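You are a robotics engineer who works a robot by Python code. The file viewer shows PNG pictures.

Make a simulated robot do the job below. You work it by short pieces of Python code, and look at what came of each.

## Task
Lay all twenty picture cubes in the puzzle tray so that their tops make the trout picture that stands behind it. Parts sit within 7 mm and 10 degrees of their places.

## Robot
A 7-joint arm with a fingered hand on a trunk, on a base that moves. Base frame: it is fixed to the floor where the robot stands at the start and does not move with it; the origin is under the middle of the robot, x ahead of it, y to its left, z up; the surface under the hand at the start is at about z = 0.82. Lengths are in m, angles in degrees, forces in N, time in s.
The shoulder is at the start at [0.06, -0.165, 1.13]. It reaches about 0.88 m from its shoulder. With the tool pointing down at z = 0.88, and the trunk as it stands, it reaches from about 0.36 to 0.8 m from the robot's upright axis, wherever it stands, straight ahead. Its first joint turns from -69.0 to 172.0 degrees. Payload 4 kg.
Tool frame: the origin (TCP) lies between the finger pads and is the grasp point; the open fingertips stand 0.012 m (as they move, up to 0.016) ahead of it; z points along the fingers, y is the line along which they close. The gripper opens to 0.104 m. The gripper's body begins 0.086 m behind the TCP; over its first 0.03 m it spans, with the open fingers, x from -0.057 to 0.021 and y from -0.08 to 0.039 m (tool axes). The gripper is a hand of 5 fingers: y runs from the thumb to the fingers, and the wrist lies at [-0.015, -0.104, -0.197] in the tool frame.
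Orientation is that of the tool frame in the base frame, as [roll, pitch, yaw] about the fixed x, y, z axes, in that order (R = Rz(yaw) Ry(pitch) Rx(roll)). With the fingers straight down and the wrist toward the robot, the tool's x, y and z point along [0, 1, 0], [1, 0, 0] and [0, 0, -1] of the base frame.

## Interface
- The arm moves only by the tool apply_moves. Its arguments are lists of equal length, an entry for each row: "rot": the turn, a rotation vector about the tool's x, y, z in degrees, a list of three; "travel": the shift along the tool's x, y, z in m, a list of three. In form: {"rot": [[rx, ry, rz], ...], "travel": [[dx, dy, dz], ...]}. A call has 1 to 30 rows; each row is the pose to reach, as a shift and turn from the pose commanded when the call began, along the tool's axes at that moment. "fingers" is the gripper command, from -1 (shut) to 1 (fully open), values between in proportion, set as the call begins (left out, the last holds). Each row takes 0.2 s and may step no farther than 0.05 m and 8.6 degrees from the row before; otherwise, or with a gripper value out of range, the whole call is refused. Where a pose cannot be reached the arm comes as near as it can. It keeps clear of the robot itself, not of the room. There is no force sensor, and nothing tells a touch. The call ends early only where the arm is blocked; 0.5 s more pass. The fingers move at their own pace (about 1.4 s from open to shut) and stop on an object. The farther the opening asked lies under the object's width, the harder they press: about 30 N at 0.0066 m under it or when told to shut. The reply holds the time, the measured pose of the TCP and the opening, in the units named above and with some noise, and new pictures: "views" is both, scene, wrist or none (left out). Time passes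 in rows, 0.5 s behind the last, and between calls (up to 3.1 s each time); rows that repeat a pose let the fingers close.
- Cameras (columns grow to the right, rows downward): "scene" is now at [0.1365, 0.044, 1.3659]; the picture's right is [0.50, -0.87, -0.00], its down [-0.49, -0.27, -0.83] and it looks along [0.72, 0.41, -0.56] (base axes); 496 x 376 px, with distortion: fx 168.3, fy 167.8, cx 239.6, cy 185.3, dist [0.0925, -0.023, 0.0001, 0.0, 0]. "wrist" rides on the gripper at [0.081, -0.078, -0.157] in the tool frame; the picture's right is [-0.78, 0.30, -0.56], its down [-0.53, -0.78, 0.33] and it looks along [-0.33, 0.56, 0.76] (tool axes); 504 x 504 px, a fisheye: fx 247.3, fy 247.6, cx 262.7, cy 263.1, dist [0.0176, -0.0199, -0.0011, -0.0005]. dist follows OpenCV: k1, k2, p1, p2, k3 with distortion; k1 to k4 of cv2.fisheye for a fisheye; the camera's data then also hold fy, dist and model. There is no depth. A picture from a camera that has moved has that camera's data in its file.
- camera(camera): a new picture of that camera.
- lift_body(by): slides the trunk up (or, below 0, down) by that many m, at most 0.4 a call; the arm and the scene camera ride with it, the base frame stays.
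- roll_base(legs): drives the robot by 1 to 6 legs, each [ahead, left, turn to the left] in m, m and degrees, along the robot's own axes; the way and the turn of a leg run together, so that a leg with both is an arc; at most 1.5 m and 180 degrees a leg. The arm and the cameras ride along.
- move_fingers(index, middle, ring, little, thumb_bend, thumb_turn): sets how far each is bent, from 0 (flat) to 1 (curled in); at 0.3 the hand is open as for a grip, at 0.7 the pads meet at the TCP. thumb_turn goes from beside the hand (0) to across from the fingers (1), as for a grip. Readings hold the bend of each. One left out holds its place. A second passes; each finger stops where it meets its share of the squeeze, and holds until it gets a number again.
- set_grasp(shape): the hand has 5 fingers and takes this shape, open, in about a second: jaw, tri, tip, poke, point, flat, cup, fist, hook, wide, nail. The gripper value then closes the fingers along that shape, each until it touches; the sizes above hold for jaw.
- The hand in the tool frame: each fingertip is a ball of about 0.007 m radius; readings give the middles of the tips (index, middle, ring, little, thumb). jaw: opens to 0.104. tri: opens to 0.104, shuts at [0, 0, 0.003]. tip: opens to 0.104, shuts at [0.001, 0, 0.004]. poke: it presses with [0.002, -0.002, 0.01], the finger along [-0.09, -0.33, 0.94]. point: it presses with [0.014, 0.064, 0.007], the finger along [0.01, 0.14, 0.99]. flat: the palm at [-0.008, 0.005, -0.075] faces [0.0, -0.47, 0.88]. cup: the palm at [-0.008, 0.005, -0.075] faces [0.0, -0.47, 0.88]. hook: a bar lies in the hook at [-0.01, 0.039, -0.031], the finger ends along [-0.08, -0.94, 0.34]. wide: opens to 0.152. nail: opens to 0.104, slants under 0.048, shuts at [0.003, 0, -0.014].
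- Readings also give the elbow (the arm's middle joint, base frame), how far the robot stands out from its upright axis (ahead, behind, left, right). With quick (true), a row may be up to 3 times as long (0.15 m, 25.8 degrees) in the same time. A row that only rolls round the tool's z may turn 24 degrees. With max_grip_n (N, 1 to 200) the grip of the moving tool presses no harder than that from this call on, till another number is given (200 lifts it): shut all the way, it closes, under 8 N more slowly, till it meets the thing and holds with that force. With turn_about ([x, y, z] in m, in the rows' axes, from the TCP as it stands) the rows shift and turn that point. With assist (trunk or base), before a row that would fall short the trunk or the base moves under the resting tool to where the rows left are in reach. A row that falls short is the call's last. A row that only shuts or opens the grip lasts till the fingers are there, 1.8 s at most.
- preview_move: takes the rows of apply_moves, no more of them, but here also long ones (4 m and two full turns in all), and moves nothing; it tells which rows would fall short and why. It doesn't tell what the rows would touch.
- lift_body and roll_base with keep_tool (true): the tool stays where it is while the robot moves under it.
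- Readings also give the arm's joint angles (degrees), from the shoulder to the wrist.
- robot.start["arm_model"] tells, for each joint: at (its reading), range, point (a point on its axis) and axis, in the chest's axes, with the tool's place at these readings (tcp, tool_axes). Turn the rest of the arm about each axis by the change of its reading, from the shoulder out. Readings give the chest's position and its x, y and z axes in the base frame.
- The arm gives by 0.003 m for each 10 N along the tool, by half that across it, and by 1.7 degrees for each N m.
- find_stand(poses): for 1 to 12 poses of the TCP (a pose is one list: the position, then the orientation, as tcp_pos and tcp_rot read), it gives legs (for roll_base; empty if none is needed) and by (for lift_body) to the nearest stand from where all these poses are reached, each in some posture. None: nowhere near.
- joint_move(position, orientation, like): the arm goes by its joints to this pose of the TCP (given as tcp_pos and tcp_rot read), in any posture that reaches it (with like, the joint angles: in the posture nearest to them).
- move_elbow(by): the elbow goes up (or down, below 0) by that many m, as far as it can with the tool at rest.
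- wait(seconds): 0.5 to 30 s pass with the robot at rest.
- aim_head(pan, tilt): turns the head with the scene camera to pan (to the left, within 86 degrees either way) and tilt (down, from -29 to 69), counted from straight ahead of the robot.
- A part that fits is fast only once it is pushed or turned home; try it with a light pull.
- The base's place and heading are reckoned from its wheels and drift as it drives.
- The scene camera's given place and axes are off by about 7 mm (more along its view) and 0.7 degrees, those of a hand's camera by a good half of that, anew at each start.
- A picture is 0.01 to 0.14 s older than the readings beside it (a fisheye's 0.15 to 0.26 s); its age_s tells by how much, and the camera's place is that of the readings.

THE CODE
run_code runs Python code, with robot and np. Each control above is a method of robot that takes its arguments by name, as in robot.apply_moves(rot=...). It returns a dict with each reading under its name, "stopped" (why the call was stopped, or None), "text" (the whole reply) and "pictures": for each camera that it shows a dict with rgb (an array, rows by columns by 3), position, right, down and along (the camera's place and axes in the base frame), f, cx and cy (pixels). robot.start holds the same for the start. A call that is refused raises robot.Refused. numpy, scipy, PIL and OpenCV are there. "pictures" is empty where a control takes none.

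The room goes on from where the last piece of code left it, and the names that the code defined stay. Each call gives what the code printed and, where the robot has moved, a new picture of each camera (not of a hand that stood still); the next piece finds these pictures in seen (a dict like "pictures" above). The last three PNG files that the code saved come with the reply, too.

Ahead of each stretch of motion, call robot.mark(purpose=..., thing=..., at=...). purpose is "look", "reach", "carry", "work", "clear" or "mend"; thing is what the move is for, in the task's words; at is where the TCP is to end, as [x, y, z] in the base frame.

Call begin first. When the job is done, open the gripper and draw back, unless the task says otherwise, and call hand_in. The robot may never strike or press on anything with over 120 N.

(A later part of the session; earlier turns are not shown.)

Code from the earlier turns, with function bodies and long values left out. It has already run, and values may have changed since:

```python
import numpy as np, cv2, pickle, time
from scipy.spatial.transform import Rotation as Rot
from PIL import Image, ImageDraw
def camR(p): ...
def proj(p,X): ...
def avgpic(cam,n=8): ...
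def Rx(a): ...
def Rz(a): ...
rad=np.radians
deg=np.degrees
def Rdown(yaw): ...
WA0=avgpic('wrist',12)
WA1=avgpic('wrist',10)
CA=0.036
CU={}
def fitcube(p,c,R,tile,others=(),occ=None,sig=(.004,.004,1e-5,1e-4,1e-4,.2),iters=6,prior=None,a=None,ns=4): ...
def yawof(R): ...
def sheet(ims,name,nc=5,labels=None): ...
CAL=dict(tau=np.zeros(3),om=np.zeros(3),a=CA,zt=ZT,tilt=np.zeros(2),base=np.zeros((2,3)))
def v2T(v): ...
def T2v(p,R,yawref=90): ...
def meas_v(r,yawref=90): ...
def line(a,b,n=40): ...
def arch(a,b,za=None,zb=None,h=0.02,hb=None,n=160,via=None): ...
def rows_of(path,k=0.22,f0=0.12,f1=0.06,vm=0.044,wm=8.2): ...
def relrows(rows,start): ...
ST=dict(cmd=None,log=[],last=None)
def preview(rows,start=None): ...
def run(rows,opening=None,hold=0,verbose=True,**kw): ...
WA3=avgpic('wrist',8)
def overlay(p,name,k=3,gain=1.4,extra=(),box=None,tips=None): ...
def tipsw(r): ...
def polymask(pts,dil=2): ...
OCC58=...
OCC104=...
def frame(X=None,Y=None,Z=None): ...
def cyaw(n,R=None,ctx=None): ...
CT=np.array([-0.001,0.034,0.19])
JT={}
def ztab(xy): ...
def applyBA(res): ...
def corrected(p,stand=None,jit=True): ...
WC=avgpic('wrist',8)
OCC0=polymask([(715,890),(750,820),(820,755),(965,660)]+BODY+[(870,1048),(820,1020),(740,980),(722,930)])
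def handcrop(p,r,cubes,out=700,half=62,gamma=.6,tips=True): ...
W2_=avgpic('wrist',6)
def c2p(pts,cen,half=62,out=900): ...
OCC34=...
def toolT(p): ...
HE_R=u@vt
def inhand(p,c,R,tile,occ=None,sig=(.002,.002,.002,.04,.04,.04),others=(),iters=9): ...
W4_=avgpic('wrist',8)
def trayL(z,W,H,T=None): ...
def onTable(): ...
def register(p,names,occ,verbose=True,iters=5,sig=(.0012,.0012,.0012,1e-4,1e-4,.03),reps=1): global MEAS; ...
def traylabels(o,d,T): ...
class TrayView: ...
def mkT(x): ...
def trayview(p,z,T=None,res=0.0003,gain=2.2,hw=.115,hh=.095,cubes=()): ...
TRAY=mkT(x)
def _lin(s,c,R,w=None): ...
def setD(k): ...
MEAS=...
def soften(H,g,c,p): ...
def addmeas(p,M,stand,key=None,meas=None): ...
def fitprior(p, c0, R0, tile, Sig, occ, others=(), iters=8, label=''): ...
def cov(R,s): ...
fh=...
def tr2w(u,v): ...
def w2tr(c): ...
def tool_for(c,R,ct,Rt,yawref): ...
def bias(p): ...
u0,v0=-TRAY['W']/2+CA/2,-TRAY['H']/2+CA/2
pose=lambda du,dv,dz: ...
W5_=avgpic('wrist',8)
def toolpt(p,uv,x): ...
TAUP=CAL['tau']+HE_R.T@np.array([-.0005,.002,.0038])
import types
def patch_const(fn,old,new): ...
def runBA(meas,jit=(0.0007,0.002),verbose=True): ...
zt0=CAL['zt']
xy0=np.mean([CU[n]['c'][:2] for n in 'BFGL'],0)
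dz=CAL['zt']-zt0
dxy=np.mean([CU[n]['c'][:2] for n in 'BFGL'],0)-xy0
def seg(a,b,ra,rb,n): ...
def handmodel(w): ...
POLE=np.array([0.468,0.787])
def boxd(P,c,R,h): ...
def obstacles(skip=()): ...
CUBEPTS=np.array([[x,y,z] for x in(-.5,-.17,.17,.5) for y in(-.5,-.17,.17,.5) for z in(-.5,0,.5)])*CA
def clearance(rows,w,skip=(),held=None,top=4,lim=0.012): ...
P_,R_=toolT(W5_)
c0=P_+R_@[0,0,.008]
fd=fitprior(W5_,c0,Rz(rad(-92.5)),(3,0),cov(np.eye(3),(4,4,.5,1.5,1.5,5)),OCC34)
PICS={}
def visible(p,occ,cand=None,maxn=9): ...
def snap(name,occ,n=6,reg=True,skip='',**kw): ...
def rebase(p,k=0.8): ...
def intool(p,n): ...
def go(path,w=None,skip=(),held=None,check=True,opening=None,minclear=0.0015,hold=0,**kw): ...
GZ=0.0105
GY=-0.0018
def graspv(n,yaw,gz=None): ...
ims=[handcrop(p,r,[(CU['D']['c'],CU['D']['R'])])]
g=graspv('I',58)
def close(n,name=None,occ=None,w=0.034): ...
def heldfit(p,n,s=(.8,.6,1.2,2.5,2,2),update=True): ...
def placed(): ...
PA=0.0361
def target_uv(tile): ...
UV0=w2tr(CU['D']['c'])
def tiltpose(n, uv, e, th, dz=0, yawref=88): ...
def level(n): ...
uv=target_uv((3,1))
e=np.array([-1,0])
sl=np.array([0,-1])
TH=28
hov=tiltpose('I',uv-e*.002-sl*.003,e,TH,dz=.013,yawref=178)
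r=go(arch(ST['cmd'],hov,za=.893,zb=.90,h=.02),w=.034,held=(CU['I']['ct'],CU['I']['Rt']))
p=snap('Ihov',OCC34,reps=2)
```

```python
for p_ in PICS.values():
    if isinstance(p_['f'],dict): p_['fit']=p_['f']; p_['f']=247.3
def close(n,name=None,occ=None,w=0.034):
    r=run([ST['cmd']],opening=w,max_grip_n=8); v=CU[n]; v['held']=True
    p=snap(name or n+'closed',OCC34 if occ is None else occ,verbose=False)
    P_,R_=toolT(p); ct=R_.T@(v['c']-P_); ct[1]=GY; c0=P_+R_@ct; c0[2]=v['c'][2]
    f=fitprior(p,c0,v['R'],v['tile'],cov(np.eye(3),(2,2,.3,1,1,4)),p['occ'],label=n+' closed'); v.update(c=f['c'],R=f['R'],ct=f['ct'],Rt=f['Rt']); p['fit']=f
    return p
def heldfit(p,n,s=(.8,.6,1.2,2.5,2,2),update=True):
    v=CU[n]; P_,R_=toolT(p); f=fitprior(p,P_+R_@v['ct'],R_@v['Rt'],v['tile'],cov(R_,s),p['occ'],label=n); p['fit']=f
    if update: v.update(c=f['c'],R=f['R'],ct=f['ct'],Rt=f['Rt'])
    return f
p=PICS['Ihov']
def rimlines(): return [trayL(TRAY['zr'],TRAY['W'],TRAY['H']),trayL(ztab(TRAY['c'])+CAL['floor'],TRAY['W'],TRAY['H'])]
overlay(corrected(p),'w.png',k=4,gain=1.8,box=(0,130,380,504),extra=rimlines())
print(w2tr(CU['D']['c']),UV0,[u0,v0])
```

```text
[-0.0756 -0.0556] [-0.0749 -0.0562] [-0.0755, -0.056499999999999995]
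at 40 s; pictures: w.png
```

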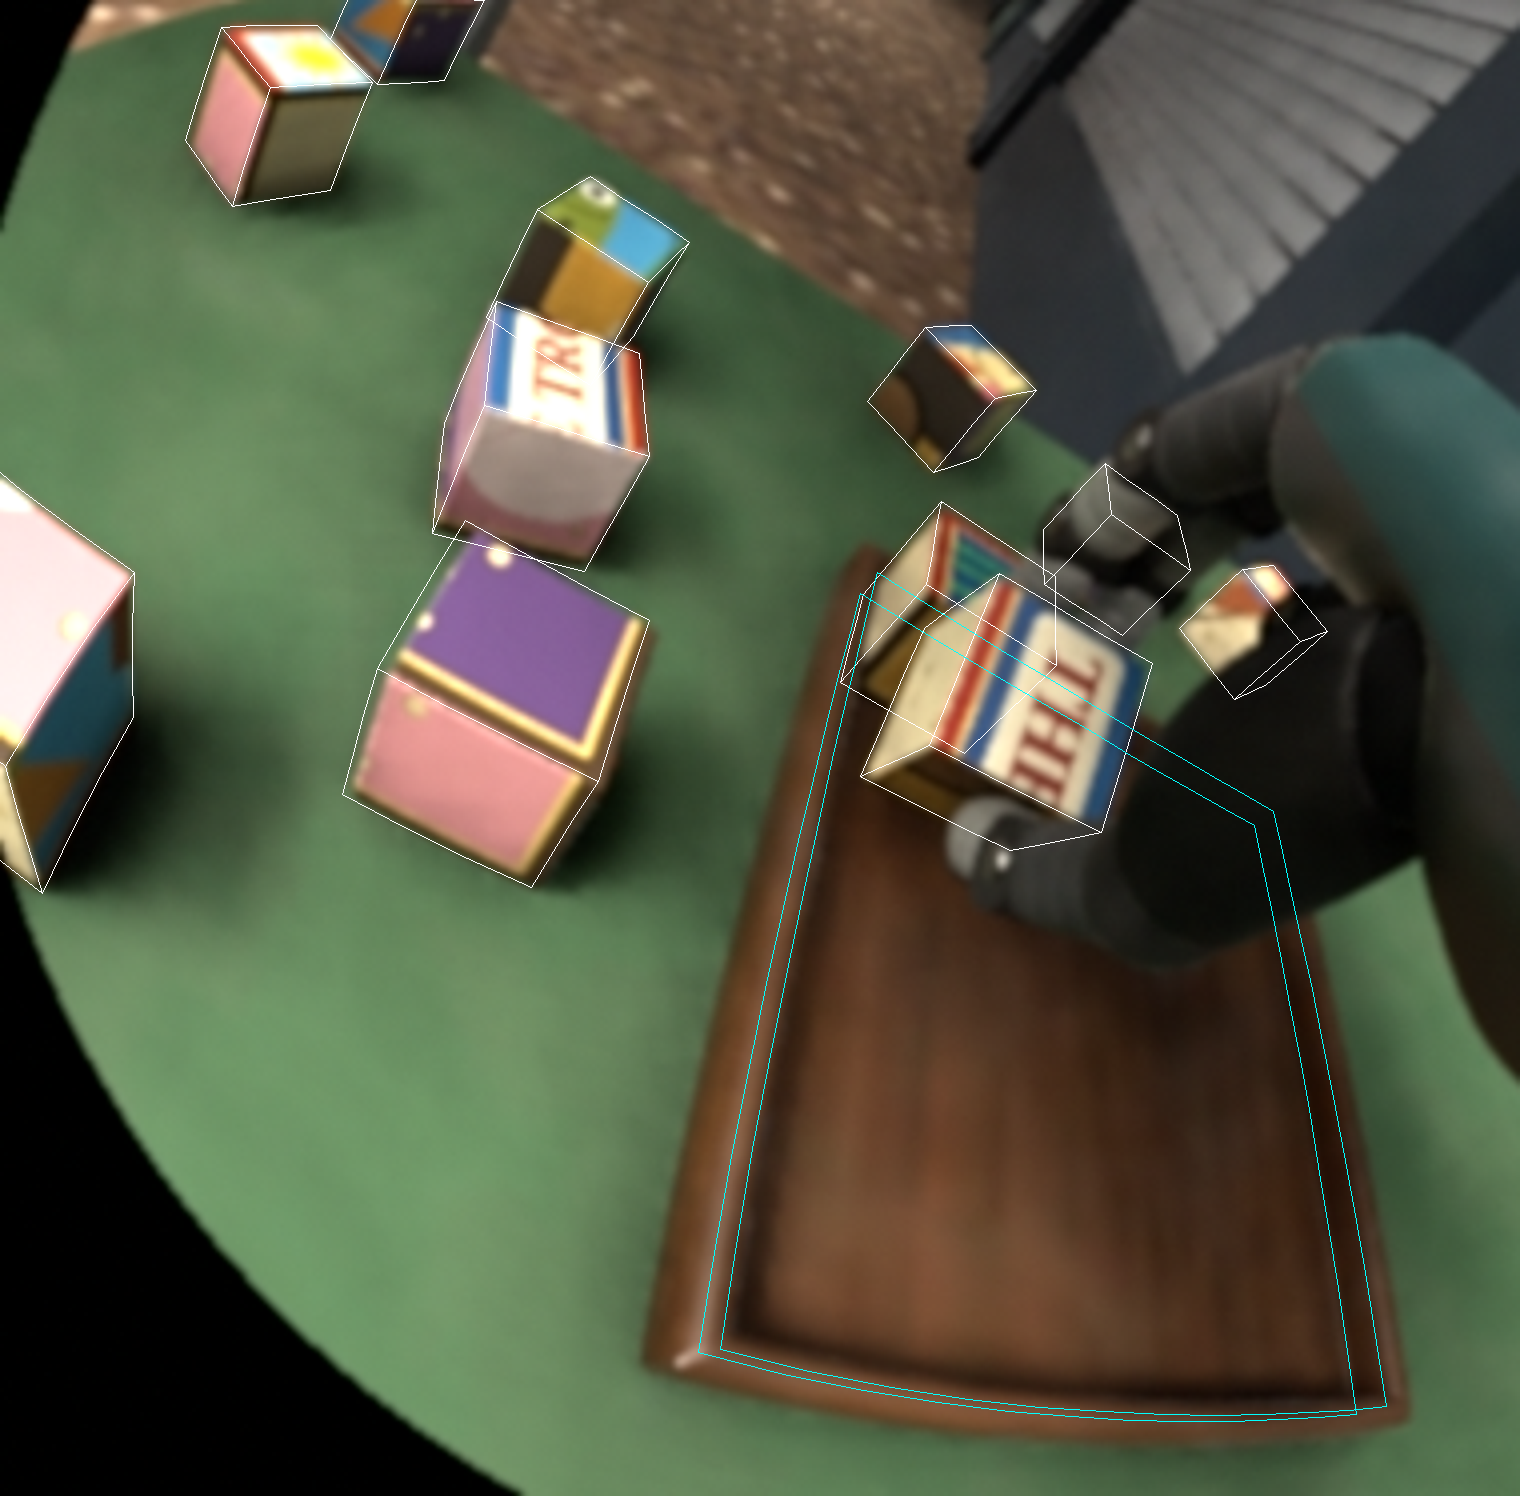

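```python
def fittray(views,free=(0,1,2,3,4,5,6,7),its=6,x=None):
    x=np.array([*TRAY['c'],TRAY['yaw'],.192,.152,.005,TRAY['zr'],ztab(TRAY['c'])+.004]) if x is None else x
    hs=[4e-4,4e-4,.2,8e-4,8e-4,4e-4,5e-4,6e-4]; free=list(free)
    TV=[TrayView(p,oc,mkT(x),cubes) for p,oc,cubes in views]; F=lambda x:np.concatenate([v.res(mkT(x)) for v in TV])
    for it in range(its):
        r0=F(x); J=np.stack([(F(x+np.eye(8)[j]*hs[j])-r0)/hs[j] for j in free],1); w=1/(1+(r0/6)**2)
        x[free]+=-1.2*np.linalg.solve(J.T@(J*w[:,None]),J.T@(w*r0))
    return x
allc=lambda skip='':[(v['c'],v['R']) for n,v in CU.items() if n not in skip]
x=fittray([(WA1,OCC104,allc('DI')),(WA3,OCC104,allc('DI')),(WC,OCC0,allc('DI')),(W4_,OCC34,allc('DI')+[(fh['c'],fh['R'])]),(PICS['Iopen'],OCC58,allc('I')),(PICS['Ihov'],OCC34,allc())])
print(x, CAL['zt'])
TRAY['c']=x[:2].copy(); TRAY['yaw']=x[2]; TRAY['zr']=x[6]; print(w2tr(CU['D']['c']))
sheet([trayview(p_,z_,res=.0003) for p_,z_ in [(PICS['Ihov'],TRAY['zr']-.002),(PICS['Ihov'],CAL['zt']+CAL['floor']),(PICS['Iopen'],TRAY['zr']-.002),(PICS['Iopen'],CAL['zt']+CAL['floor'])]],'a.png',nc=2)
```

```text
[  0.8193   0.4505 -92.3528   0.1927   0.1526   0.005    0.8329   0.8226] 0.8187720784240017
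[-0.0722 -0.0575]
at 40 s; pictures: a.png
```

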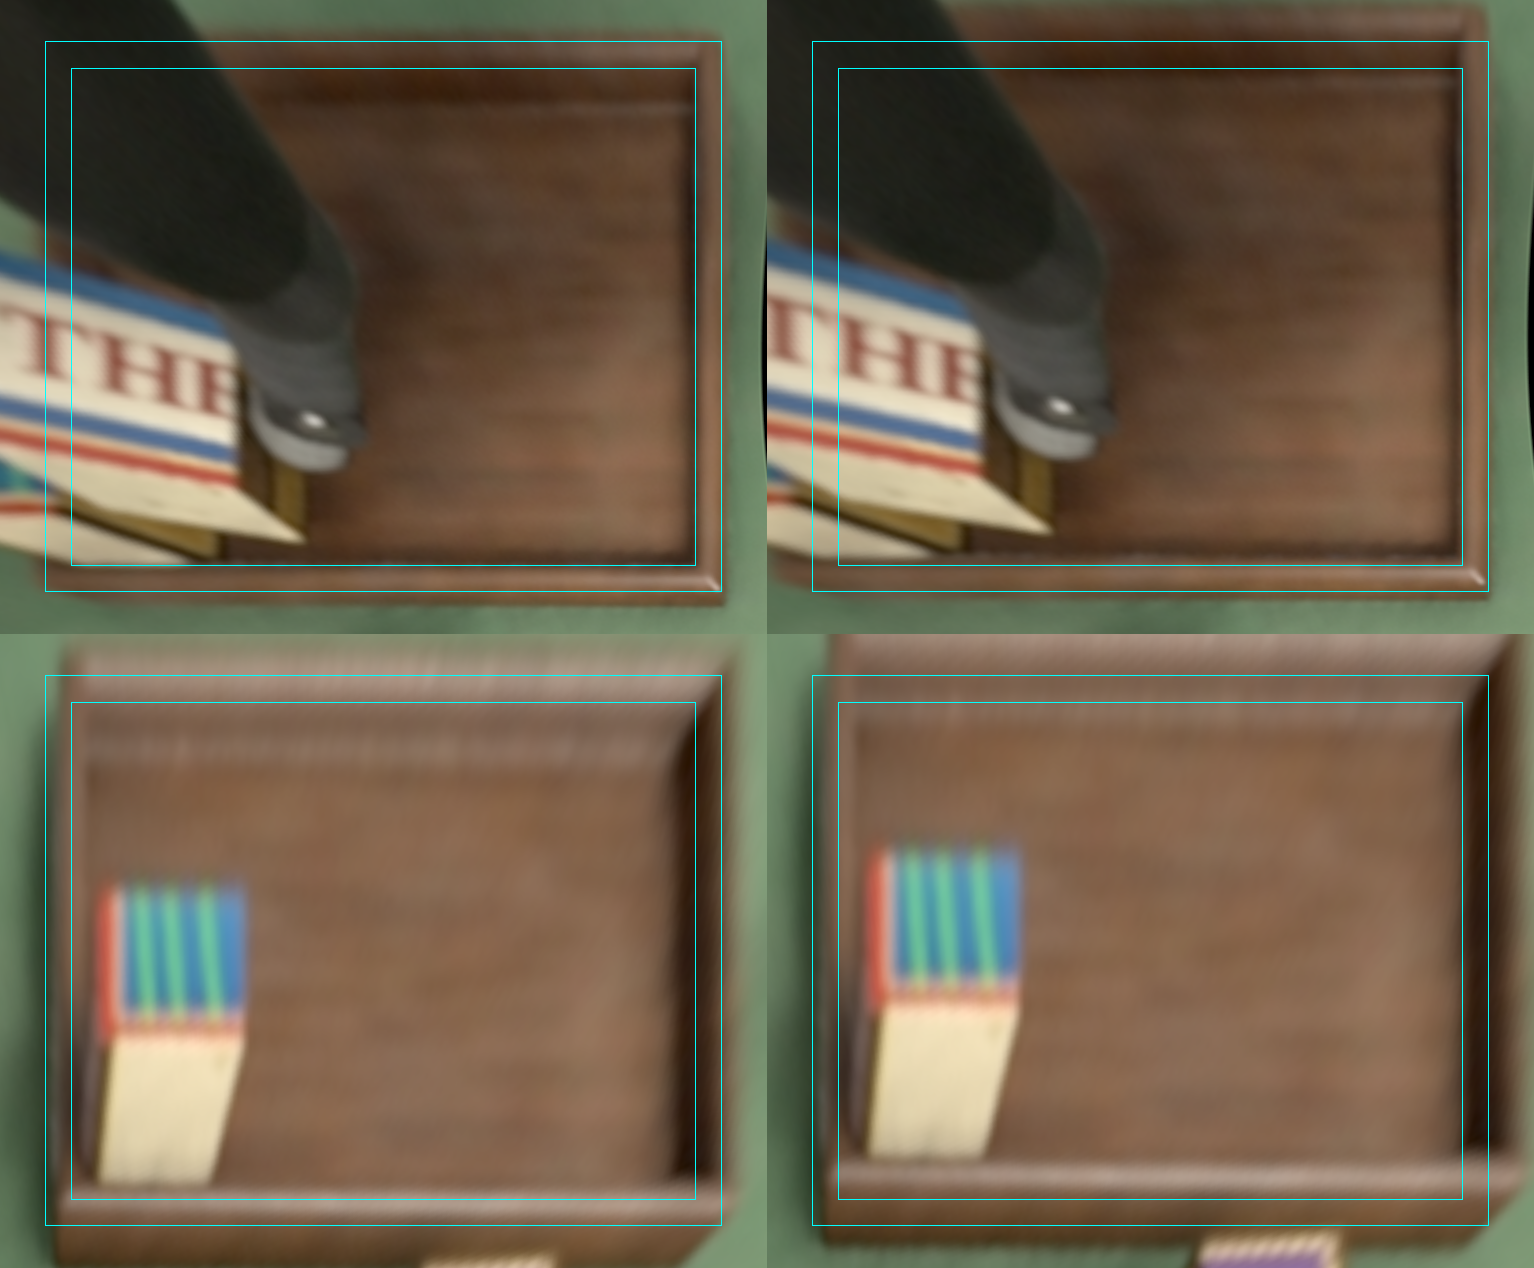

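```python
TRAY.update(W=.184,H=.148,t=.008,yaw=-92.45)
UV0=np.array([-.074,-.056])
def tie(): TRAY['c']=CU['D']['c'][:2]-Rz(rad(TRAY['yaw']))[:2,:2]@UV0; TRAY['zr']=ztab(TRAY['c'])+.014; TRAY['zf']=ztab(TRAY['c'])+CAL['floor']
tie(); print(TRAY)
p=PICS['Ihov']; v=CU['I']; fc=PICS['Iclosed']['fit']
v.update(ct=fc['ct'],Rt=fc['Rt']); level('I'); f=heldfit(p,'I',s=(.8,.6,1.2,1,.8,1.5)); rebase(p,1.0)
uv=target_uv((3,1)); print(uv)
a1=tiltpose('I',uv-e*.002-sl*.002,e,TH,dz=.009,yawref=178); a2=tiltpose('I',uv-e*.002-sl*.002,e,TH,dz=.0003,yawref=178); a3=tiltpose('I',uv-e*.002+sl*.0005,e,TH,dz=-.0002,yawref=178)
print(ST['cmd'],a1,a3,sep='\n')
r=run(np.r_[rows_of(np.r_[line(ST['cmd'],a1),line(a1,a2)],k=.05),[a3]])
p=snap('Idown',OCC34); f=heldfit(p,'I',s=(1.2,.8,1.5,2,2,1.5))
def pivot(n,e):
    v=CU[n]; b=v['c']+v['R']@np.r_[-e*CA/2,-CA/2]; return np.r_[w2tr(b)+e*CA/2,b[2]-TRAY['zf']]
tie(); print('flat place - target',(pivot('I',e)-np.r_[target_uv((3,1)),0])*1e3)
sheet([handcrop(PICS['Ihov'],PICS['Ihov']['r'],[(PICS['Ihov']['fit']['c'],PICS['Ihov']['fit']['R'])]),handcrop(p,r,[(f['c'],f['R']),(CU['D']['c'],CU['D']['R'])])],'a.png')
```

```text
{'c': array([0.8176, 0.4486]), 'yaw': -92.45, 'W': 0.184, 'H': 0.148, 't': 0.008, 'zr': np.float64(0.8327551599022474), 'zf': np.float64(0.8250438931672516)}
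I cube [0.7652 0.4755 0.8634] rpy [  1.5  28.7 -93.4] tool mm [ 2.3 -0.8 10.2] rms 5.2 sd [0.4 0.7 0.6 0.7 0.7 0.5] depth 1.6
[-0.0379 -0.056 ]
[  0.7674   0.4713   0.8728 151.8792  -0.5038 177.1364]
[  0.7672   0.4722   0.8678 152.5112  -1.8241 178.7999]
[  0.7647   0.4723   0.8586 152.5112  -1.8241 178.7999]
t42.2 n6 err mm [-1.   3.  -1.5] deg [-0.1  0.2 -0.1] w 0.0323 q [51.1, 65.7, -90.6, 70.0, -3.0, 46.9, 60.6] el [0.56 0.16 1.19] ch 1.2892
BA tau [-0.2  2.9  4.2] [0.8 0.6 0.8] om [ 0.33  0.11 -0.11] res 1.1 a 36.09 zt 818.9(1.1) floor 6.3(0.4) bad [('Ihov', 'G', 5.5)]
Idown FGEJCK jit [ 0.4 -0.2  0.2  0.3  0.2 -1.9]
   bias [ 0.3  1.1 -1.9 -0.2  0.2 -0.1]
I cube [0.7644 0.4773 0.8498] rpy [  2.   29.6 -90.6] tool mm [0.4 0.2 7.9] rms 5.7 sd [0.5 0.8 0.7 1.  0.9 0.5] depth 2.6
flat place - target [0.2674 2.6862 0.0869]
at 42 s; pictures: scene, wrist, a.png
```

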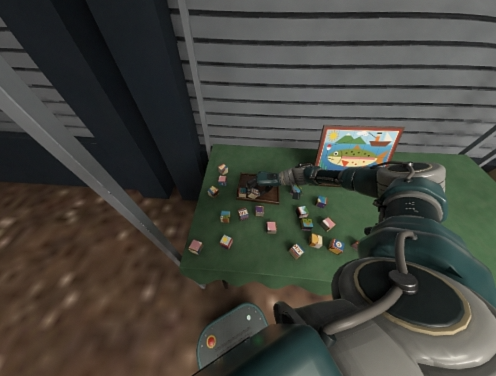

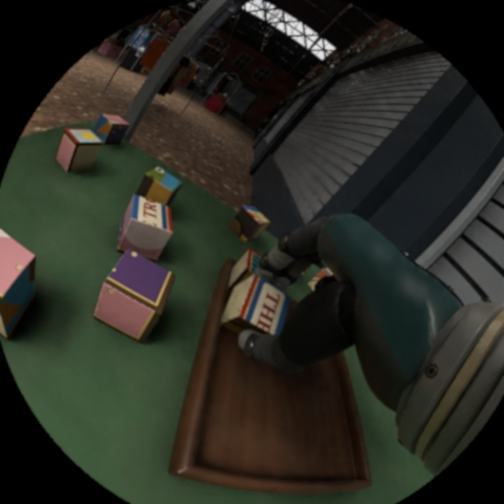

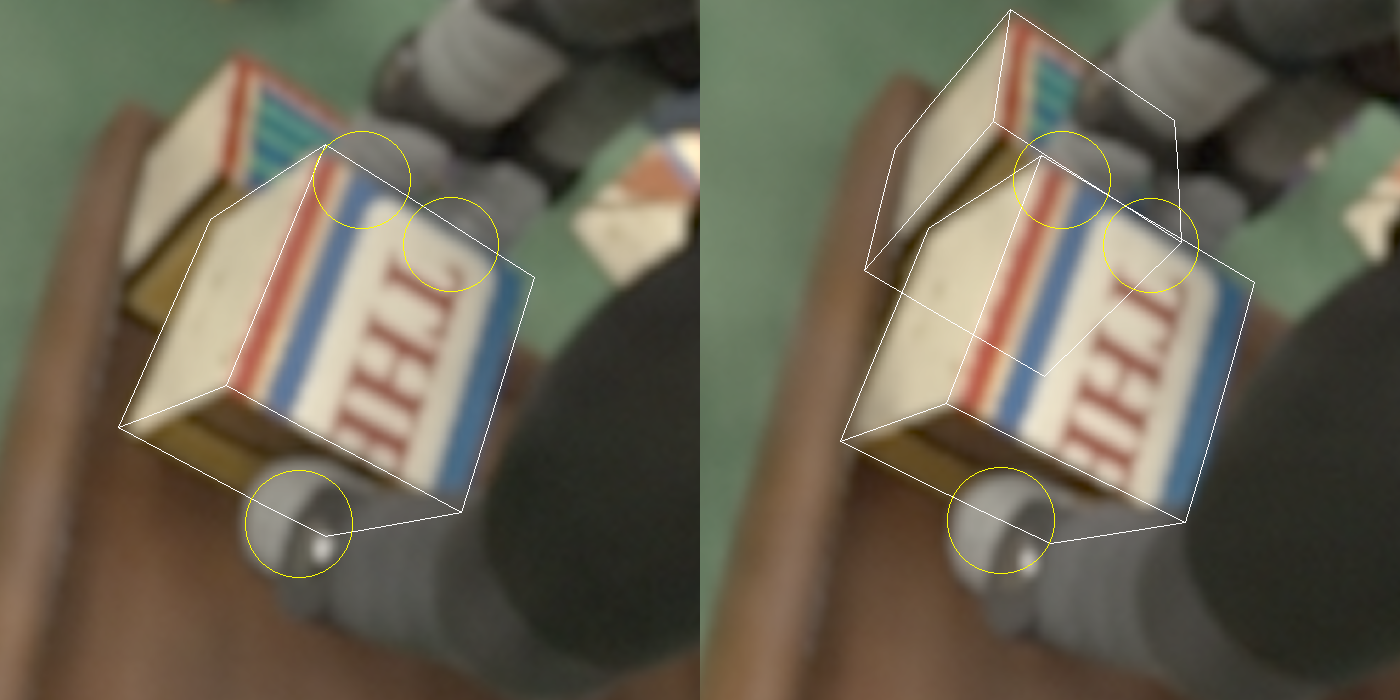

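```python
def dv(du=0,dv_=0,dz=0,dyaw=0): return np.r_[Rz(rad(TRAY['yaw']))[:2,:2]@np.array([du,dv_]),dz,0,0,dyaw]
c0=ST['cmd'].copy()
r=run([c0+dv(.0005,-.0005,.003),c0+dv(.001,-.002,.0035,-1),c0+dv(.001,-.002,.001,-1)])
p=snap('Idown2',OCC34); f=heldfit(p,'I',s=(1.2,.8,1.5,2,2,1.5))
tie(); print('flat place - target',(pivot('I',e)-np.r_[target_uv((3,1)),0])*1e3)
handcrop(p,r,[(f['c'],f['R']),(CU['D']['c'],CU['D']['R'])]).save('a.png')
```

```text
t43.1 n3 err mm [-1.5  2.1 -0.1] deg [-0.   0.   0.3] w 0.0318 q [50.8, 66.5, -90.4, 71.4, -2.7, 45.7, 60.7] el [0.56 0.16 1.19] ch 1.2892
BA tau [-0.3  2.7  4.2] [0.8 0.6 0.7] om [ 0.35  0.11 -0.13] res 1.1 a 36.08 zt 818.9(1.1) floor 6.3(0.4) bad [('Ihov', 'G', 5.3)]
Idown2 FGEJCK jit [-0.5 -0.4  1.1  0.9 -0.3  2. ]
   bias [-0.6  0.3 -0.4 -0.2  0.   0.3]
I cube [0.7622 0.4754 0.8518] rpy [  6.6  28.3 -91.7] tool mm [-0.2 -0.1  8.3] rms 5.7 sd [0.5 0.8 0.7 0.9 0.9 0.5] depth 1.4
flat place - target [3.0905 1.7593 2.3843]
at 43 s; pictures: scene, wrist, a.png
```

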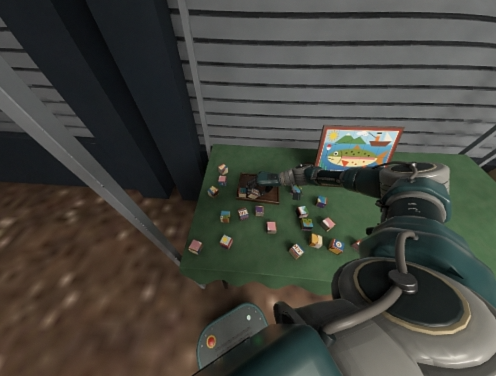

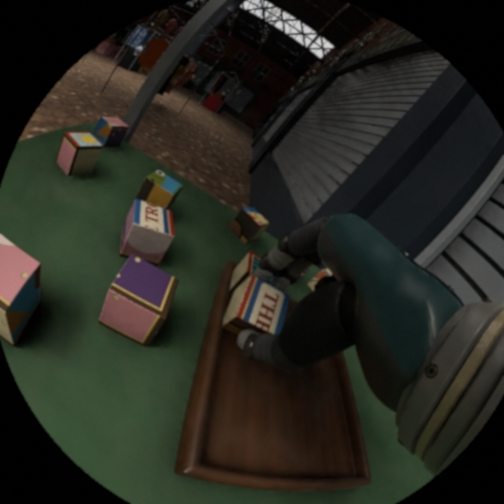

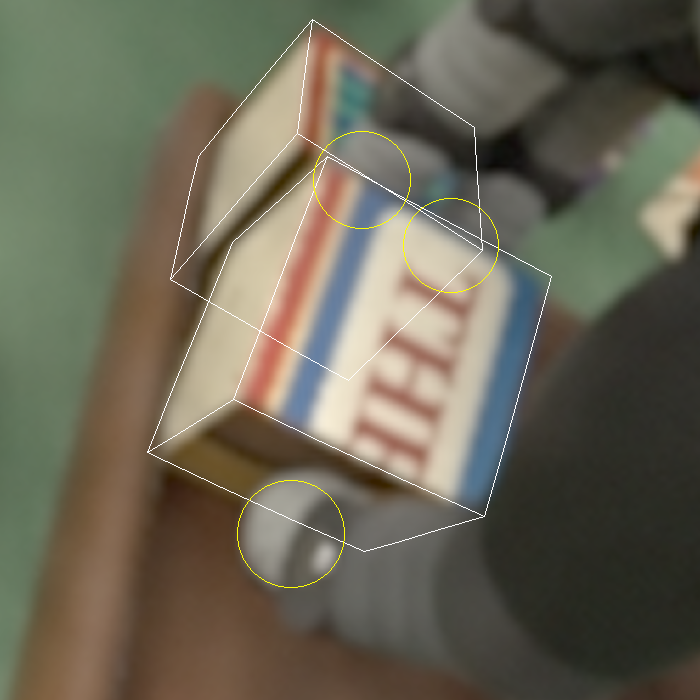

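```python
def nudge_goal(tile,e,over=0.001,hz=0.017,wopen=.056,cmd=None,uv=None):
    cmd=ST['cmd'] if cmd is None else cmd; P_,R_=v2T(cmd); ew=Rz(rad(TRAY['yaw']))@np.r_[e,0]
    y=0.0245+(wopen-.034)*.5; tips=[P_+R_@[0,y-.0005,.004],P_+R_@[0,-y-.0005,.003]]; b=min(tips,key=lambda t:t@ew)
    face=np.r_[tr2w(*(target_uv(tile) if uv is None else uv)),0]@ew-CA/2
    g=cmd.copy(); g[:3]+=ew*(face-.0068+over-b@ew); g[2]+=max(TRAY['zf']+hz-b[2],0); return g
rebase(p,.7)
g=nudge_goal((3,1),e); print((g-ST['cmd'])*1e3)
c0=ST['cmd'].copy(); mid=c0+(g-c0)*[.3,.3,.8,0,0,0]
print(clearance(np.r_[line(c0,mid,5),line(mid,g,10)],.056))
robot.mark(purpose='work',thing='picture cube THE (row 4, column 2)',at=g[:3].round(4).tolist())
r=run(rows_of(np.r_[line(c0,mid),line(mid,g)],k=.07,f1=.04),opening=.056,hold=3); print(r['fingertips'])
def settle(n,tile,name,occ=None,key=None):
    v=CU[n]; uv=target_uv(tile); v.update(c=np.r_[tr2w(*uv),TRAY['zf']+CA/2],R=Rz(rad(TRAY['yaw'])),Rb=np.eye(3),key=key or n+'@1',held=True)
    occ=OCC58 if occ is None else occ; p=snap(name,occ,reg=False); v['held']=False
    q=corrected(p); f=fitcube(q,v['c'],v['R'],v['tile'],[(u['c'],u['R']) for m,u in CU.items() if m!=n],occ=occ,sig=(.004,.004,.0005,.01,.01,.1),iters=8)
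    if f is not None: v.update(c=np.r_[f['c'][:2],v['c'][2]],R=Rz(rad(yawof(f['R']))))
    names=visible(p,occ); p['M']=register(p,names+([n] if n not in names else []),occ,iters=4); tie()
    print('   bias',np.round(bias(p)*[1e3,1e3,1e3,1,1,1],1),'rms',f and round(f['rms'],1),'vis',f and round(f['vis'],2)); layout(); return p
def layout():
    P=placed()
    for r_ in range(4):
        if any((r_,c_) in P for c_ in range(5)):
            print('   '+' | '.join('%s %4.1f %4.1f %4.1f'%(P[r_,c_],*((w2tr(CU[P[r_,c_]]['c'])-UV0-[c_*PA,(3-r_)*PA])*1e3),(yawof(CU[P[r_,c_]]['R'])-TRAY['yaw']+180)%360-180) if (r_,c_) in P else ' '*16 for c_ in range(5)))
p=settle('I',(3,1),'Iset')
handcrop(p,r,[(CU[n]['c'],CU[n]['R']) for n in 'DI'],out=900,half=70).save('a.png')
```

```text
[ 1.0376 24.2509  2.1432  0.      0.      0.    ]
[('D', 4.0, 0, (-9, 35, 4)), ('floor', 8.0, 0, (0, -35, 3)), ('rim', 11.9, 0, (0, -35, 3))]
t46.4 n8 err mm [-0.4  0.8 -2. ] deg [ 0.1  0.1 -0.1] w 0.0562 q [52.1, 64.6, -90.6, 72.1, -3.8, 43.1, 62.5] el [0.57 0.17 1.19] ch 1.2892
[[0.008, 0.0352, 0.0038], [-0.0095, 0.0344, 0.0043], [-0.0248, -0.0067, -0.0558], [-0.0355, -0.0076, -0.062], [-0.0003, -0.0375, 0.0035]]
BA tau [-0.2  2.7  4.1] [0.8 0.6 0.7] om [ 0.34  0.11 -0.13] res 1.1 a 36.08 zt 819.0(1.1) floor 6.3(0.4) bad [('Ihov', 'G', 5.3)]
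Iset IFGEJCK jit [ 0.4 -0.1 -0.7 -0.8 -0.7 -1.8]
   bias [ 0.8 -0.2 -2.   0.1  0.1 -0.1] rms 4.9 vis 0.76
   D -0.0 -0.0 -0.0 | I -0.6  1.5  0.5 |                  |                  |
at 46 s; pictures: scene, wrist, a.png
```

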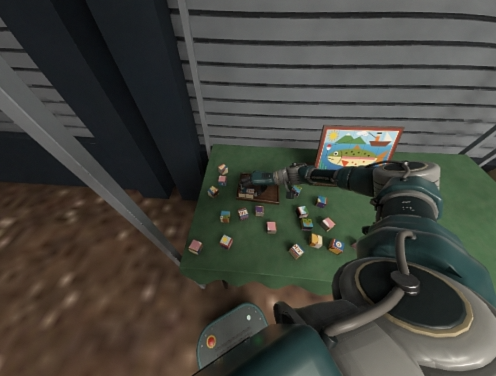

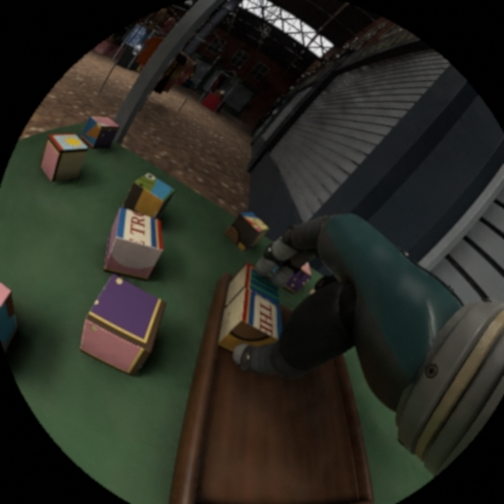

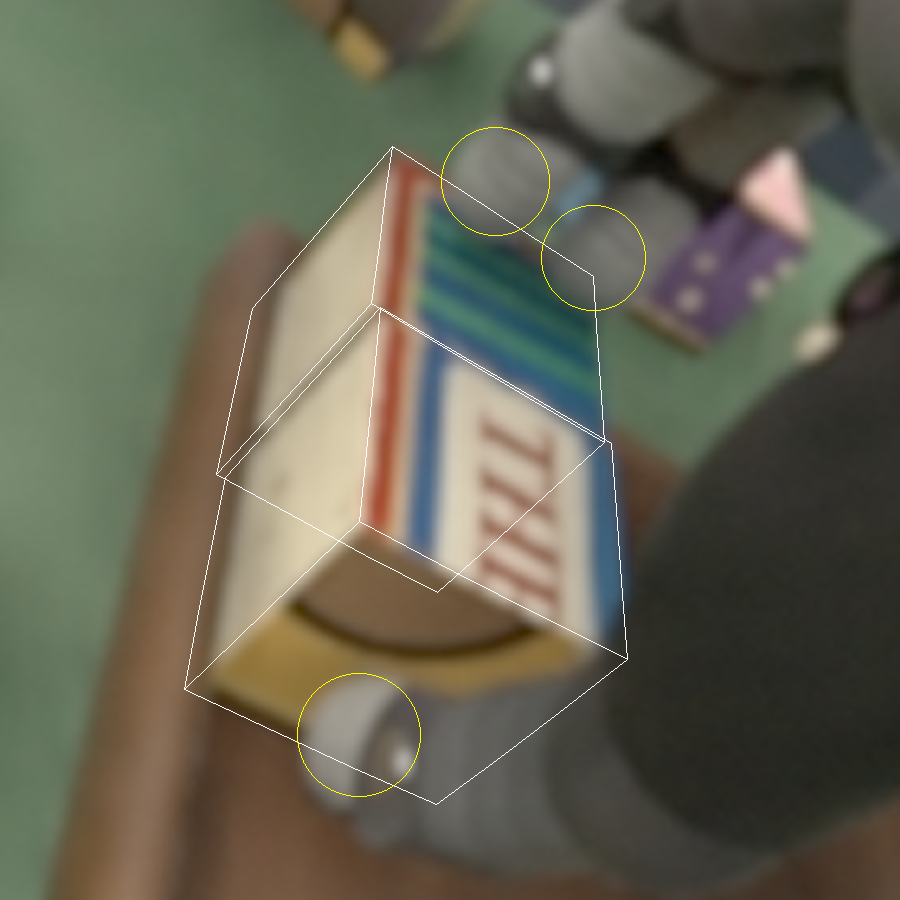

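```python
rebase(PICS['Iset'],.6)
def chainprev(ways,n=28):
    pts=[ST['cmd']]+list(ways); path=np.concatenate([arch(a,b,za=.885,zb=.885,h=.02,n=60) for a,b in zip(pts[:-1],pts[1:])])
    d=np.linalg.norm(np.diff(path[:,:3],axis=0),axis=1)/.05+np.linalg.norm(np.diff(path[:,3:],axis=0),axis=1)/12+1e-9; u=np.r_[0,np.cumsum(d)]
    L=len(path)//len(ways); rows=[]
    for k in range(len(ways)):
        us=np.linspace(u[k*L],u[(k+1)*L-1],n//len(ways)+1)[1:]; rows.append(np.stack([np.interp(us,u,path[:,j]) for j in range(6)],1))
    return preview(np.concatenate(rows)).split('\nfingertips')[0]
def options(n,tile=None,w=.052,yaws=range(-90,300,90)):
    v=CU[n]; tile=tile or v['tile']; r_,c_=tile; keep=dict(v); P=placed()
    for pl in (-2.45,87.55,177.55,267.55):
        y0=(pl+cyaw(n)-TRAY['yaw']+70)%360-70
        g=graspv(n,y0); P_,R_=v2T(g); v['ct']=R_.T@(v['c']-P_); v['Rt']=R_.T@v['R']
        e=np.array([-1,0]) if round(pl+2.45)%180==0 else np.array([0,-1]); nb=(r_,c_-1) if e[0] else (r_+1,c_)
        uv=UV0+[c_*PA,(3-r_)*PA]; th=TH if (c_>0 if e[0] else r_<3) else 0
        t=tiltpose(n,uv,e,th,yawref=pl)
        print(n,'pick %.0f place %.0f tilt %d'%(g[5],t[5],th),clearance([g],w,skip=n),'|',chainprev([g,t])[:260])
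options('F')
```

```text
F pick 204 place -2 tilt 28 [('E', 9.3, 0, (-9, 37, -13)), ('G', 10.5, 0, (0, -38, -13))] | would fall short: row 20, 21, 22, 23, 24, 25, 26, 27, 28 (row 20: joint 5, 7 at its end (1 is at the shoulder); short by 0.002 m and 4.0 degrees; another posture of the arm reaches the last pose; with assist the robot looks for a place from which the rows are 
F pick -66 place 88 tilt 0 [] | would fall short: row 10, 11, 12, 13, 14, 15, 16, 17, 18, 19, 20 (row 10: joint 6, 7 at its end (1 is at the shoulder); short by 0.005 m and 6.0 degrees; another posture of the arm reaches the last pose; with assist the robot looks for a place from which the r
F pick 24 place 178 tilt 28 [('G', 5.9, 0, (-9, 37, -13))] | every row is in reach
F pick 114 place 268 tilt 0 [] | every row is in reach
at 46 s; pictures: scene, wrist
```

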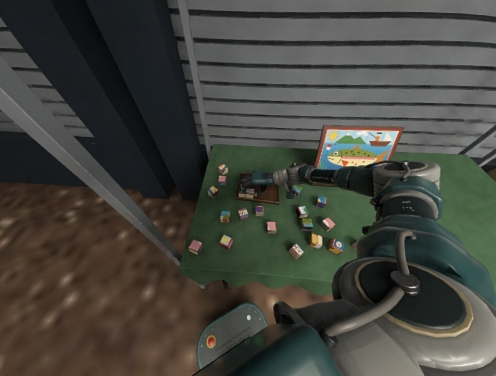

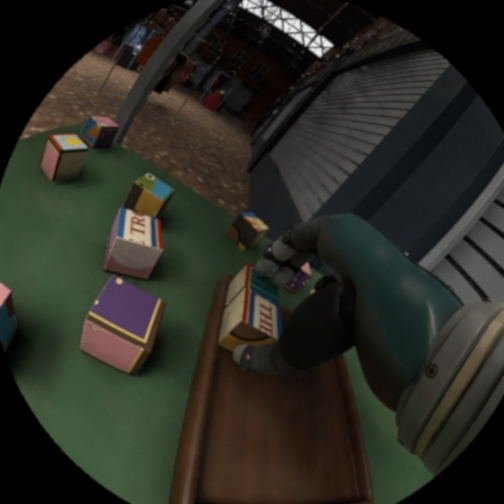

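```python
NAMES={(0,0):'sun',(0,1):'snowy hill',(0,2):'cloud',(0,3):'fisherman',(0,4):'sail',(1,0):'float',(1,1):'eye',(1,2):'back fin',(1,3):'boat hull',(1,4):'upper tail',(2,0):'mouth',(2,1):'gill',(2,2):'belly',(2,3):'rear fin',(2,4):'lower tail',(3,0):'weeds',(3,1):'THE',(3,2):'TR',(3,3):'OUT',(3,4):'seal'}
def thing(n):
    t=CU[n]['tile']; return 'picture cube %s (row %d, column %d)'%(NAMES[t],t[0]+1,t[1]+1) if t else 'picture cube'
def mark(purpose,n,at): robot.mark(purpose=purpose,thing=thing(n),at=np.round(at[:3],4).tolist())
def occfor(w): return OCC58
ST['w']=.056; ST['back']=np.array([0.004,0])
def safez(v,w,held=None,margin=.012):
    # TCP height at which hand (and held cube) are over all cube tops
    p,R=v2T(v); S=handmodel(w); lo=((S[:,:3]@R.T)[:,2]-S[:,3]).min()
    if held is not None: lo=min(lo,((held[0]+CUBEPTS@held[1].T)@R.T)[:,2].min())
    return TRAY['zf']+CA+margin-lo
def leave():
    c0=ST['cmd'].copy()
    if ST.get('back') is None: return c0,np.zeros((0,6))
    c1=c0+dv(*ST['back'],.002); return c1,line(c0,c1,8)
def reach(n,yaw,w=.054,g=None,name=None,h=.025,via=None,show=True):
    g=graspv(n,yaw) if g is None else g; c1,pre=leave(); path=np.r_[pre,arch(c1,g,za=safez(c1,ST['w'],margin=.004),zb=safez(g,w,margin=.004),h=h,via=via)]
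    cl=clearance(path[len(pre)+8::4],max(w,ST['w'])); 
    if cl: print('clear',cl)
    if any(c[1]<1.5 for c in cl): raise RuntimeError('too close')
    mark('reach',n,g); r=go(path,w,opening=None if abs(w-ST['w'])<.003 else w,minclear=-9,check=True) if False else go2(path,None if abs(w-ST['w'])<.003 else w)
    if abs(w-ST['w'])>=.003: ST['w']=w
    ST['back']=None
    p=snap(name or n+'open',OCC58,verbose=False); ct,Rt=intool(p,n); print(n,'in tool',np.round(ct*1e3,1),'yaw %.1f'%((yawof(Rt)+45)%90-45),'seen',''.join(p['M'])); rebase(p); tie()
    return p
def go2(path,opening=None,hold=0,**kw):
    rows=rows_of(path,**kw); t=preview(rows if len(rows)<=30 else rows[np.round(np.linspace(0,len(rows)-1,30)).astype(int)])
    if not t.startswith('every row is in reach'): print(t); raise RuntimeError('reach')
    return run(rows,opening=opening,hold=hold)
def grip(n,**kw):
    p=close(n,**kw); ST['w']=.034; return p
def dirs(yaw): 
    ypinch=round((yaw-TRAY['yaw']-90)/90)%2==0
    return (np.array([-1,0]),np.array([0,-1])) if ypinch else (np.array([0,-1]),np.array([-1,0]))
def hover(n,yaw,th=None,off=.003,gap=.003,dz=.012,h=.02,via=None):
    v=CU[n]; level(n); e,sl=dirs(yaw); r_,c_=v['tile']; th=(TH if (c_>0 if e[0] else r_<3) else 0) if th is None else th
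    v.update(e=e,sl=sl,th=th,yaw=yaw); held=(v['ct'],v['Rt']); uv=target_uv(v['tile'])
    g=tiltpose(n,uv-e*gap-sl*off,e,th,dz=dz,yawref=yaw); c0=ST['cmd']
    path=arch(c0,g,za=safez(c0,.034,held,.003),zb=safez(g,.034,held,.005),h=h,via=via); cl=clearance(path[::4],.034,held=held)
    if cl: print('clear',cl)
    if any(c[1]<1.2 for c in cl): raise RuntimeError('too close')
    mark('carry',n,g-[0,0,dz,0,0,0]); r=go2(path)
    p=snap(n+'hov',OCC34,verbose=False); tie(); f=heldfit(p,n,s=(.8,.6,1.0,1.5,1.5,1.5)); rebase(p,1.0); report(n); return p
def report(n):
    v=CU[n]; print('   flat place - target mm',np.round((pivot(n,v['e'])-np.r_[target_uv(v['tile']),0])*1e3,1))
def show(ps,half=70,out=600,cubes=None):
    ims=[]
    for p in ps:
        cs=[(p['fit']['c'],p['fit']['R'])] if 'fit' in p else []
        cs+=[(v['c'],v['R']) for n,v in CU.items() if not v.get('held') and np.linalg.norm(v['c']-p['cmd'][:3])<.075 and not('fit' in p and np.linalg.norm(v['c']-p['fit']['c'])<.02)]
        ims.append(handcrop(p,p['r'],cs,out=out,half=half,tips=False))
    sheet(ims,'a.png',nc=3,labels=[p['name'] for p in ps])
p1=reach('F',114); show([p1])
```

```text
clear [('I', 3.2, 0, (0, -35, 3)), ('F', 8.8, 55, (0, -35, 3))]
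t49.7 n15 err mm [-1.4  1.3  0.1] deg [0.1 0.1 0.1] w 0.0563 q [74.6, 60.5, -121.9, 118.8, 11.9, -56.1, 102.1] el [0.6  0.21 1.23] ch 1.2913
   bias [-0.1  0.7  0.6 -0.2 -0.   0. ]
F in tool [-0.6 -2.  11.3] yaw 0.0 seen JEFCHNAB
at 50 s; pictures: scene, wrist, a.png
```

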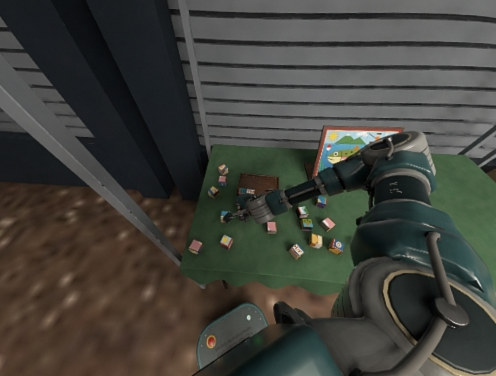

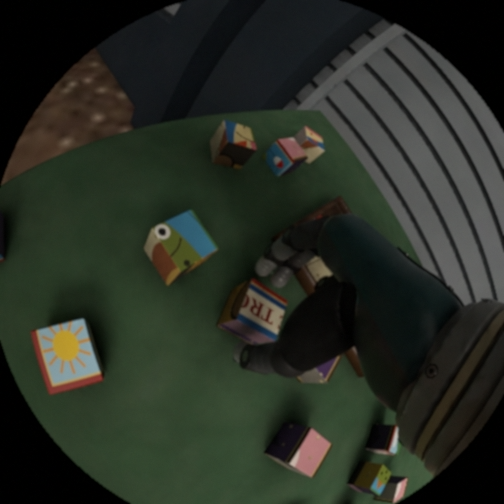

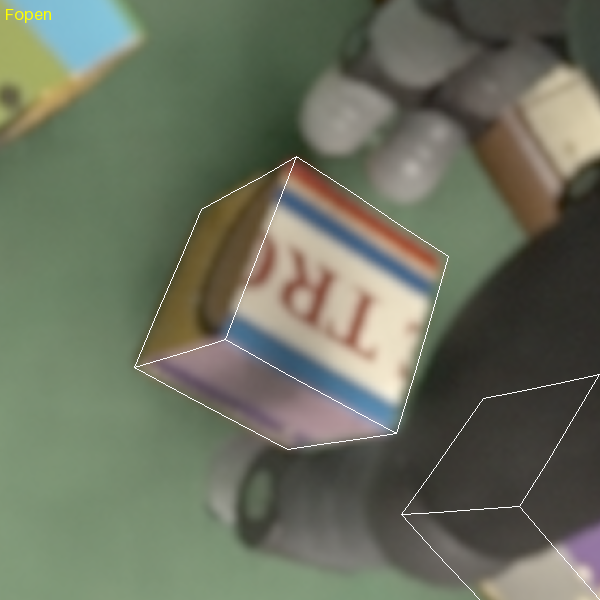

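```python
p2=grip('F'); p3=hover('F',268); show([p2,p3])
```

```text
t50.8 n1 err mm [-1.2  0.7  0.1] deg [0.2 0.1 0.1] w 0.0357 q [74.6, 60.5, -121.9, 118.9, 11.9, -56.1, 102.1] el [0.6  0.2  1.23] ch 1.2913
   bias [-0.6  0.2 -1.6  0.1  0.2  0.1]
F closed cube [0.6593 0.5142 0.8369] rpy [  0.1   0.5 114.1] tool mm [-1.2  0.4  9.6] rms 6.9 sd [0.4 0.3 0.3 0.8 0.8 0.6] depth -2.7
clear [('cube-I', 3.0, 52, ''), ('cube-rim', 7.1, 59, ''), ('I', 7.3, 59, (-9, 24, 4))]
t56.6 n26 err mm [ 0.2  0.6 -1.4] deg [-0.2 -0.1 -0.2] w 0.0347 q [74.9, 42.6, -107.7, 51.3, 122.0, -91.1, -145.4] el [0.63 0.31 1.21] ch 1.2888
   bias [ 2.   0.4 -2.3 -0.3  0.1 -0.2]
F cube [0.7671 0.4509 0.852 ] rpy [  2.9   3.8 -92. ] tool mm [-1.2 -0.3 10.2] rms 6.8 sd [0.4 0.4 0.7 0.9 0.9 0.5] depth -2.8
   flat place - target mm [ 1.1  6.5 10.1]
at 57 s; pictures: scene, wrist, a.png
```

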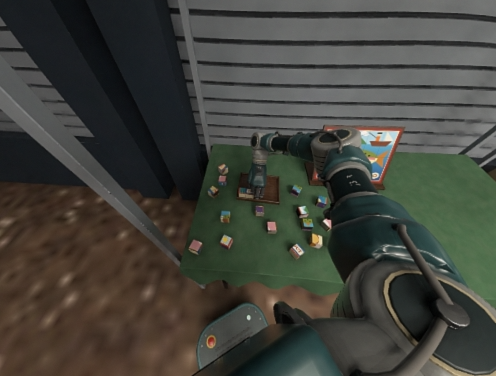

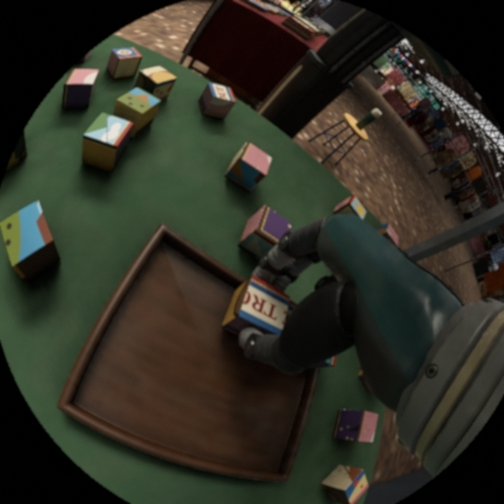

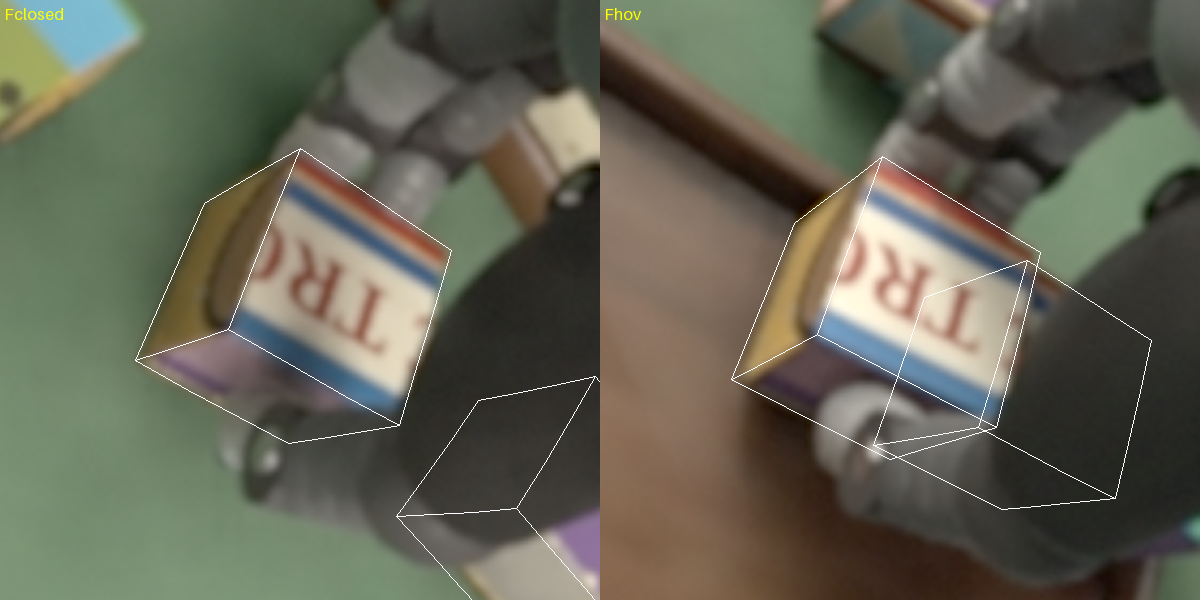

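```python
for a,b in [('Fopen','Fclosed'),('Iopen','Iclosed')]:
    A_,B_=PICS[a],PICS[b]; print((A_['position']-B_['position'])*1e3, deg(Rot.from_matrix(camR(A_)@camR(B_).T).as_rotvec()), np.round(JT[a]*1e3,1),np.round(JT[b]*1e3,1))
    print({n:np.round((A_['M'][n]['lin'][0]-B_['M'][n]['lin'][0])*1e3,1) for n in B_['M'] if n in A_['M']})
    m=~A_['occ']; g1=A_['rgb'].mean(2); g2=B_['rgb'].mean(2)
    for box in [(20,300,110,400),(140,200,230,290),(200,110,330,180),(260,410,340,490)]:
        print(cv2.phaseCorrelate(g1[box[1]:box[3],box[0]:box[2]].astype(float),g2[box[1]:box[3],box[0]:box[2]].astype(float))[0],end=' ')
    print()
res=runBA(MEAS); cal,cu,jt=res
out=[]
for m in MEAS:
    if m['stand']!=2: continue
    p=dict(pos0=m['t'],R0=m['Rn'],model='fisheye',name=m['pid'],f=247.3,fy=247.6,cx=262.7,cy=263.1,dist=WA0['dist']); q=corrected(p)
    k=m['n']; c=np.r_[cu[k][:2],ztab(cu[k])+cal['a']/2+('@' in k)*cal['floor']]; top=np.array([0,0,.018])
    H=m['L']@m['L'].T; d=-np.linalg.solve(H+np.diag([1e4,1e4,1e4,3e2,3e2,1]),m['L']@m['r0'])
    pu=dict(q,position=m['tu'],right=m['Ru'][:,0],down=m['Ru'][:,1],along=m['Ru'][:,2])
    obs=proj(pu,m['c']+d[:3]+Rot.from_rotvec(d[3:]).as_matrix()@top); pr=proj(q,c+top); out.append((*obs,*(obs-pr),m['cube']))
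im=Image.new('RGB',(1008,1008)); d=ImageDraw.Draw(im)
for x,y,dx,dy,n in out:
    col='white' if CU[n]['tile'] and n not in 'BK' else 'red'; d.line([(2*x,2*y),(2*x+40*dx,2*y+40*dy)],fill=col); d.text((2*x,2*y),n,fill='yellow')
im.save('a.png')
```

```text
[ 0.   0.2 -0.5] [-0.0555  0.0396 -0.0193] [-0.3 -0.1  2.1  4.9 -1.7 -0.7] [-1.1  0.  -0.1 -0.9 -0.5  0.6]
{'J': array([ 0.5,  0.1, -2.5]), 'E': array([-0.4,  0.2, -3.9]), 'C': array([-1.4, -0.2, -3.9]), 'H': array([-0.8, -0.8, -1.3]), 'N': array([-0.4, -0.2,  0.5]), 'A': array([-0.8,  0.3, -0.7]), 'B': array([-1.5,  0.2, -3.9])}
(-0.8062811256401261, 0.0037382350798083053) (1.3417170118724755, -1.876034920043331) (2.5597510547378874, -1.2172555606155697) (3.7271466984601886, 1.3895715102477197) 
[-0.1  0.3 -0.1] [ 0.0109 -0.0137 -0.0192] [ 0.1  0.4  0.4 -0.5  0.1 -0.8] [ 0.2  0.1 -0.1 -0.   0.4 -0.7]
{'J': array([ 0.1, -0.2,  0.4]), 'E': array([ 0.1, -0.2,  0.2]), 'F': array([ 0.2, -0.2,  0.2]), 'D': array([ 0.3, -0.2,  0.3]), 'G': array([ 0.1, -0.3,  0.3]), 'N': array([0.1, 0.4, 0.5]), 'L': array([-0. , -0. ,  0.1]), 'M': array([0.1, 0. , 0.4])}
(-0.7544604133615564, 0.10879803801720556) (-0.253123333979957, -0.04564027603855436) (0.31124125001798575, -0.2192879907826466) (0.07222881269952808, 0.1546892632731911) 
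BA tau [-0.6  3.1  4.2] [0.7 0.5 0.7] om [ 0.38  0.15 -0.12] res 1.2 a 36.07 zt 818.6(0.9) floor 6.3(0.4) bad [('Ihov', 'G', 5.4)]
at 57 s; pictures: a.png
```

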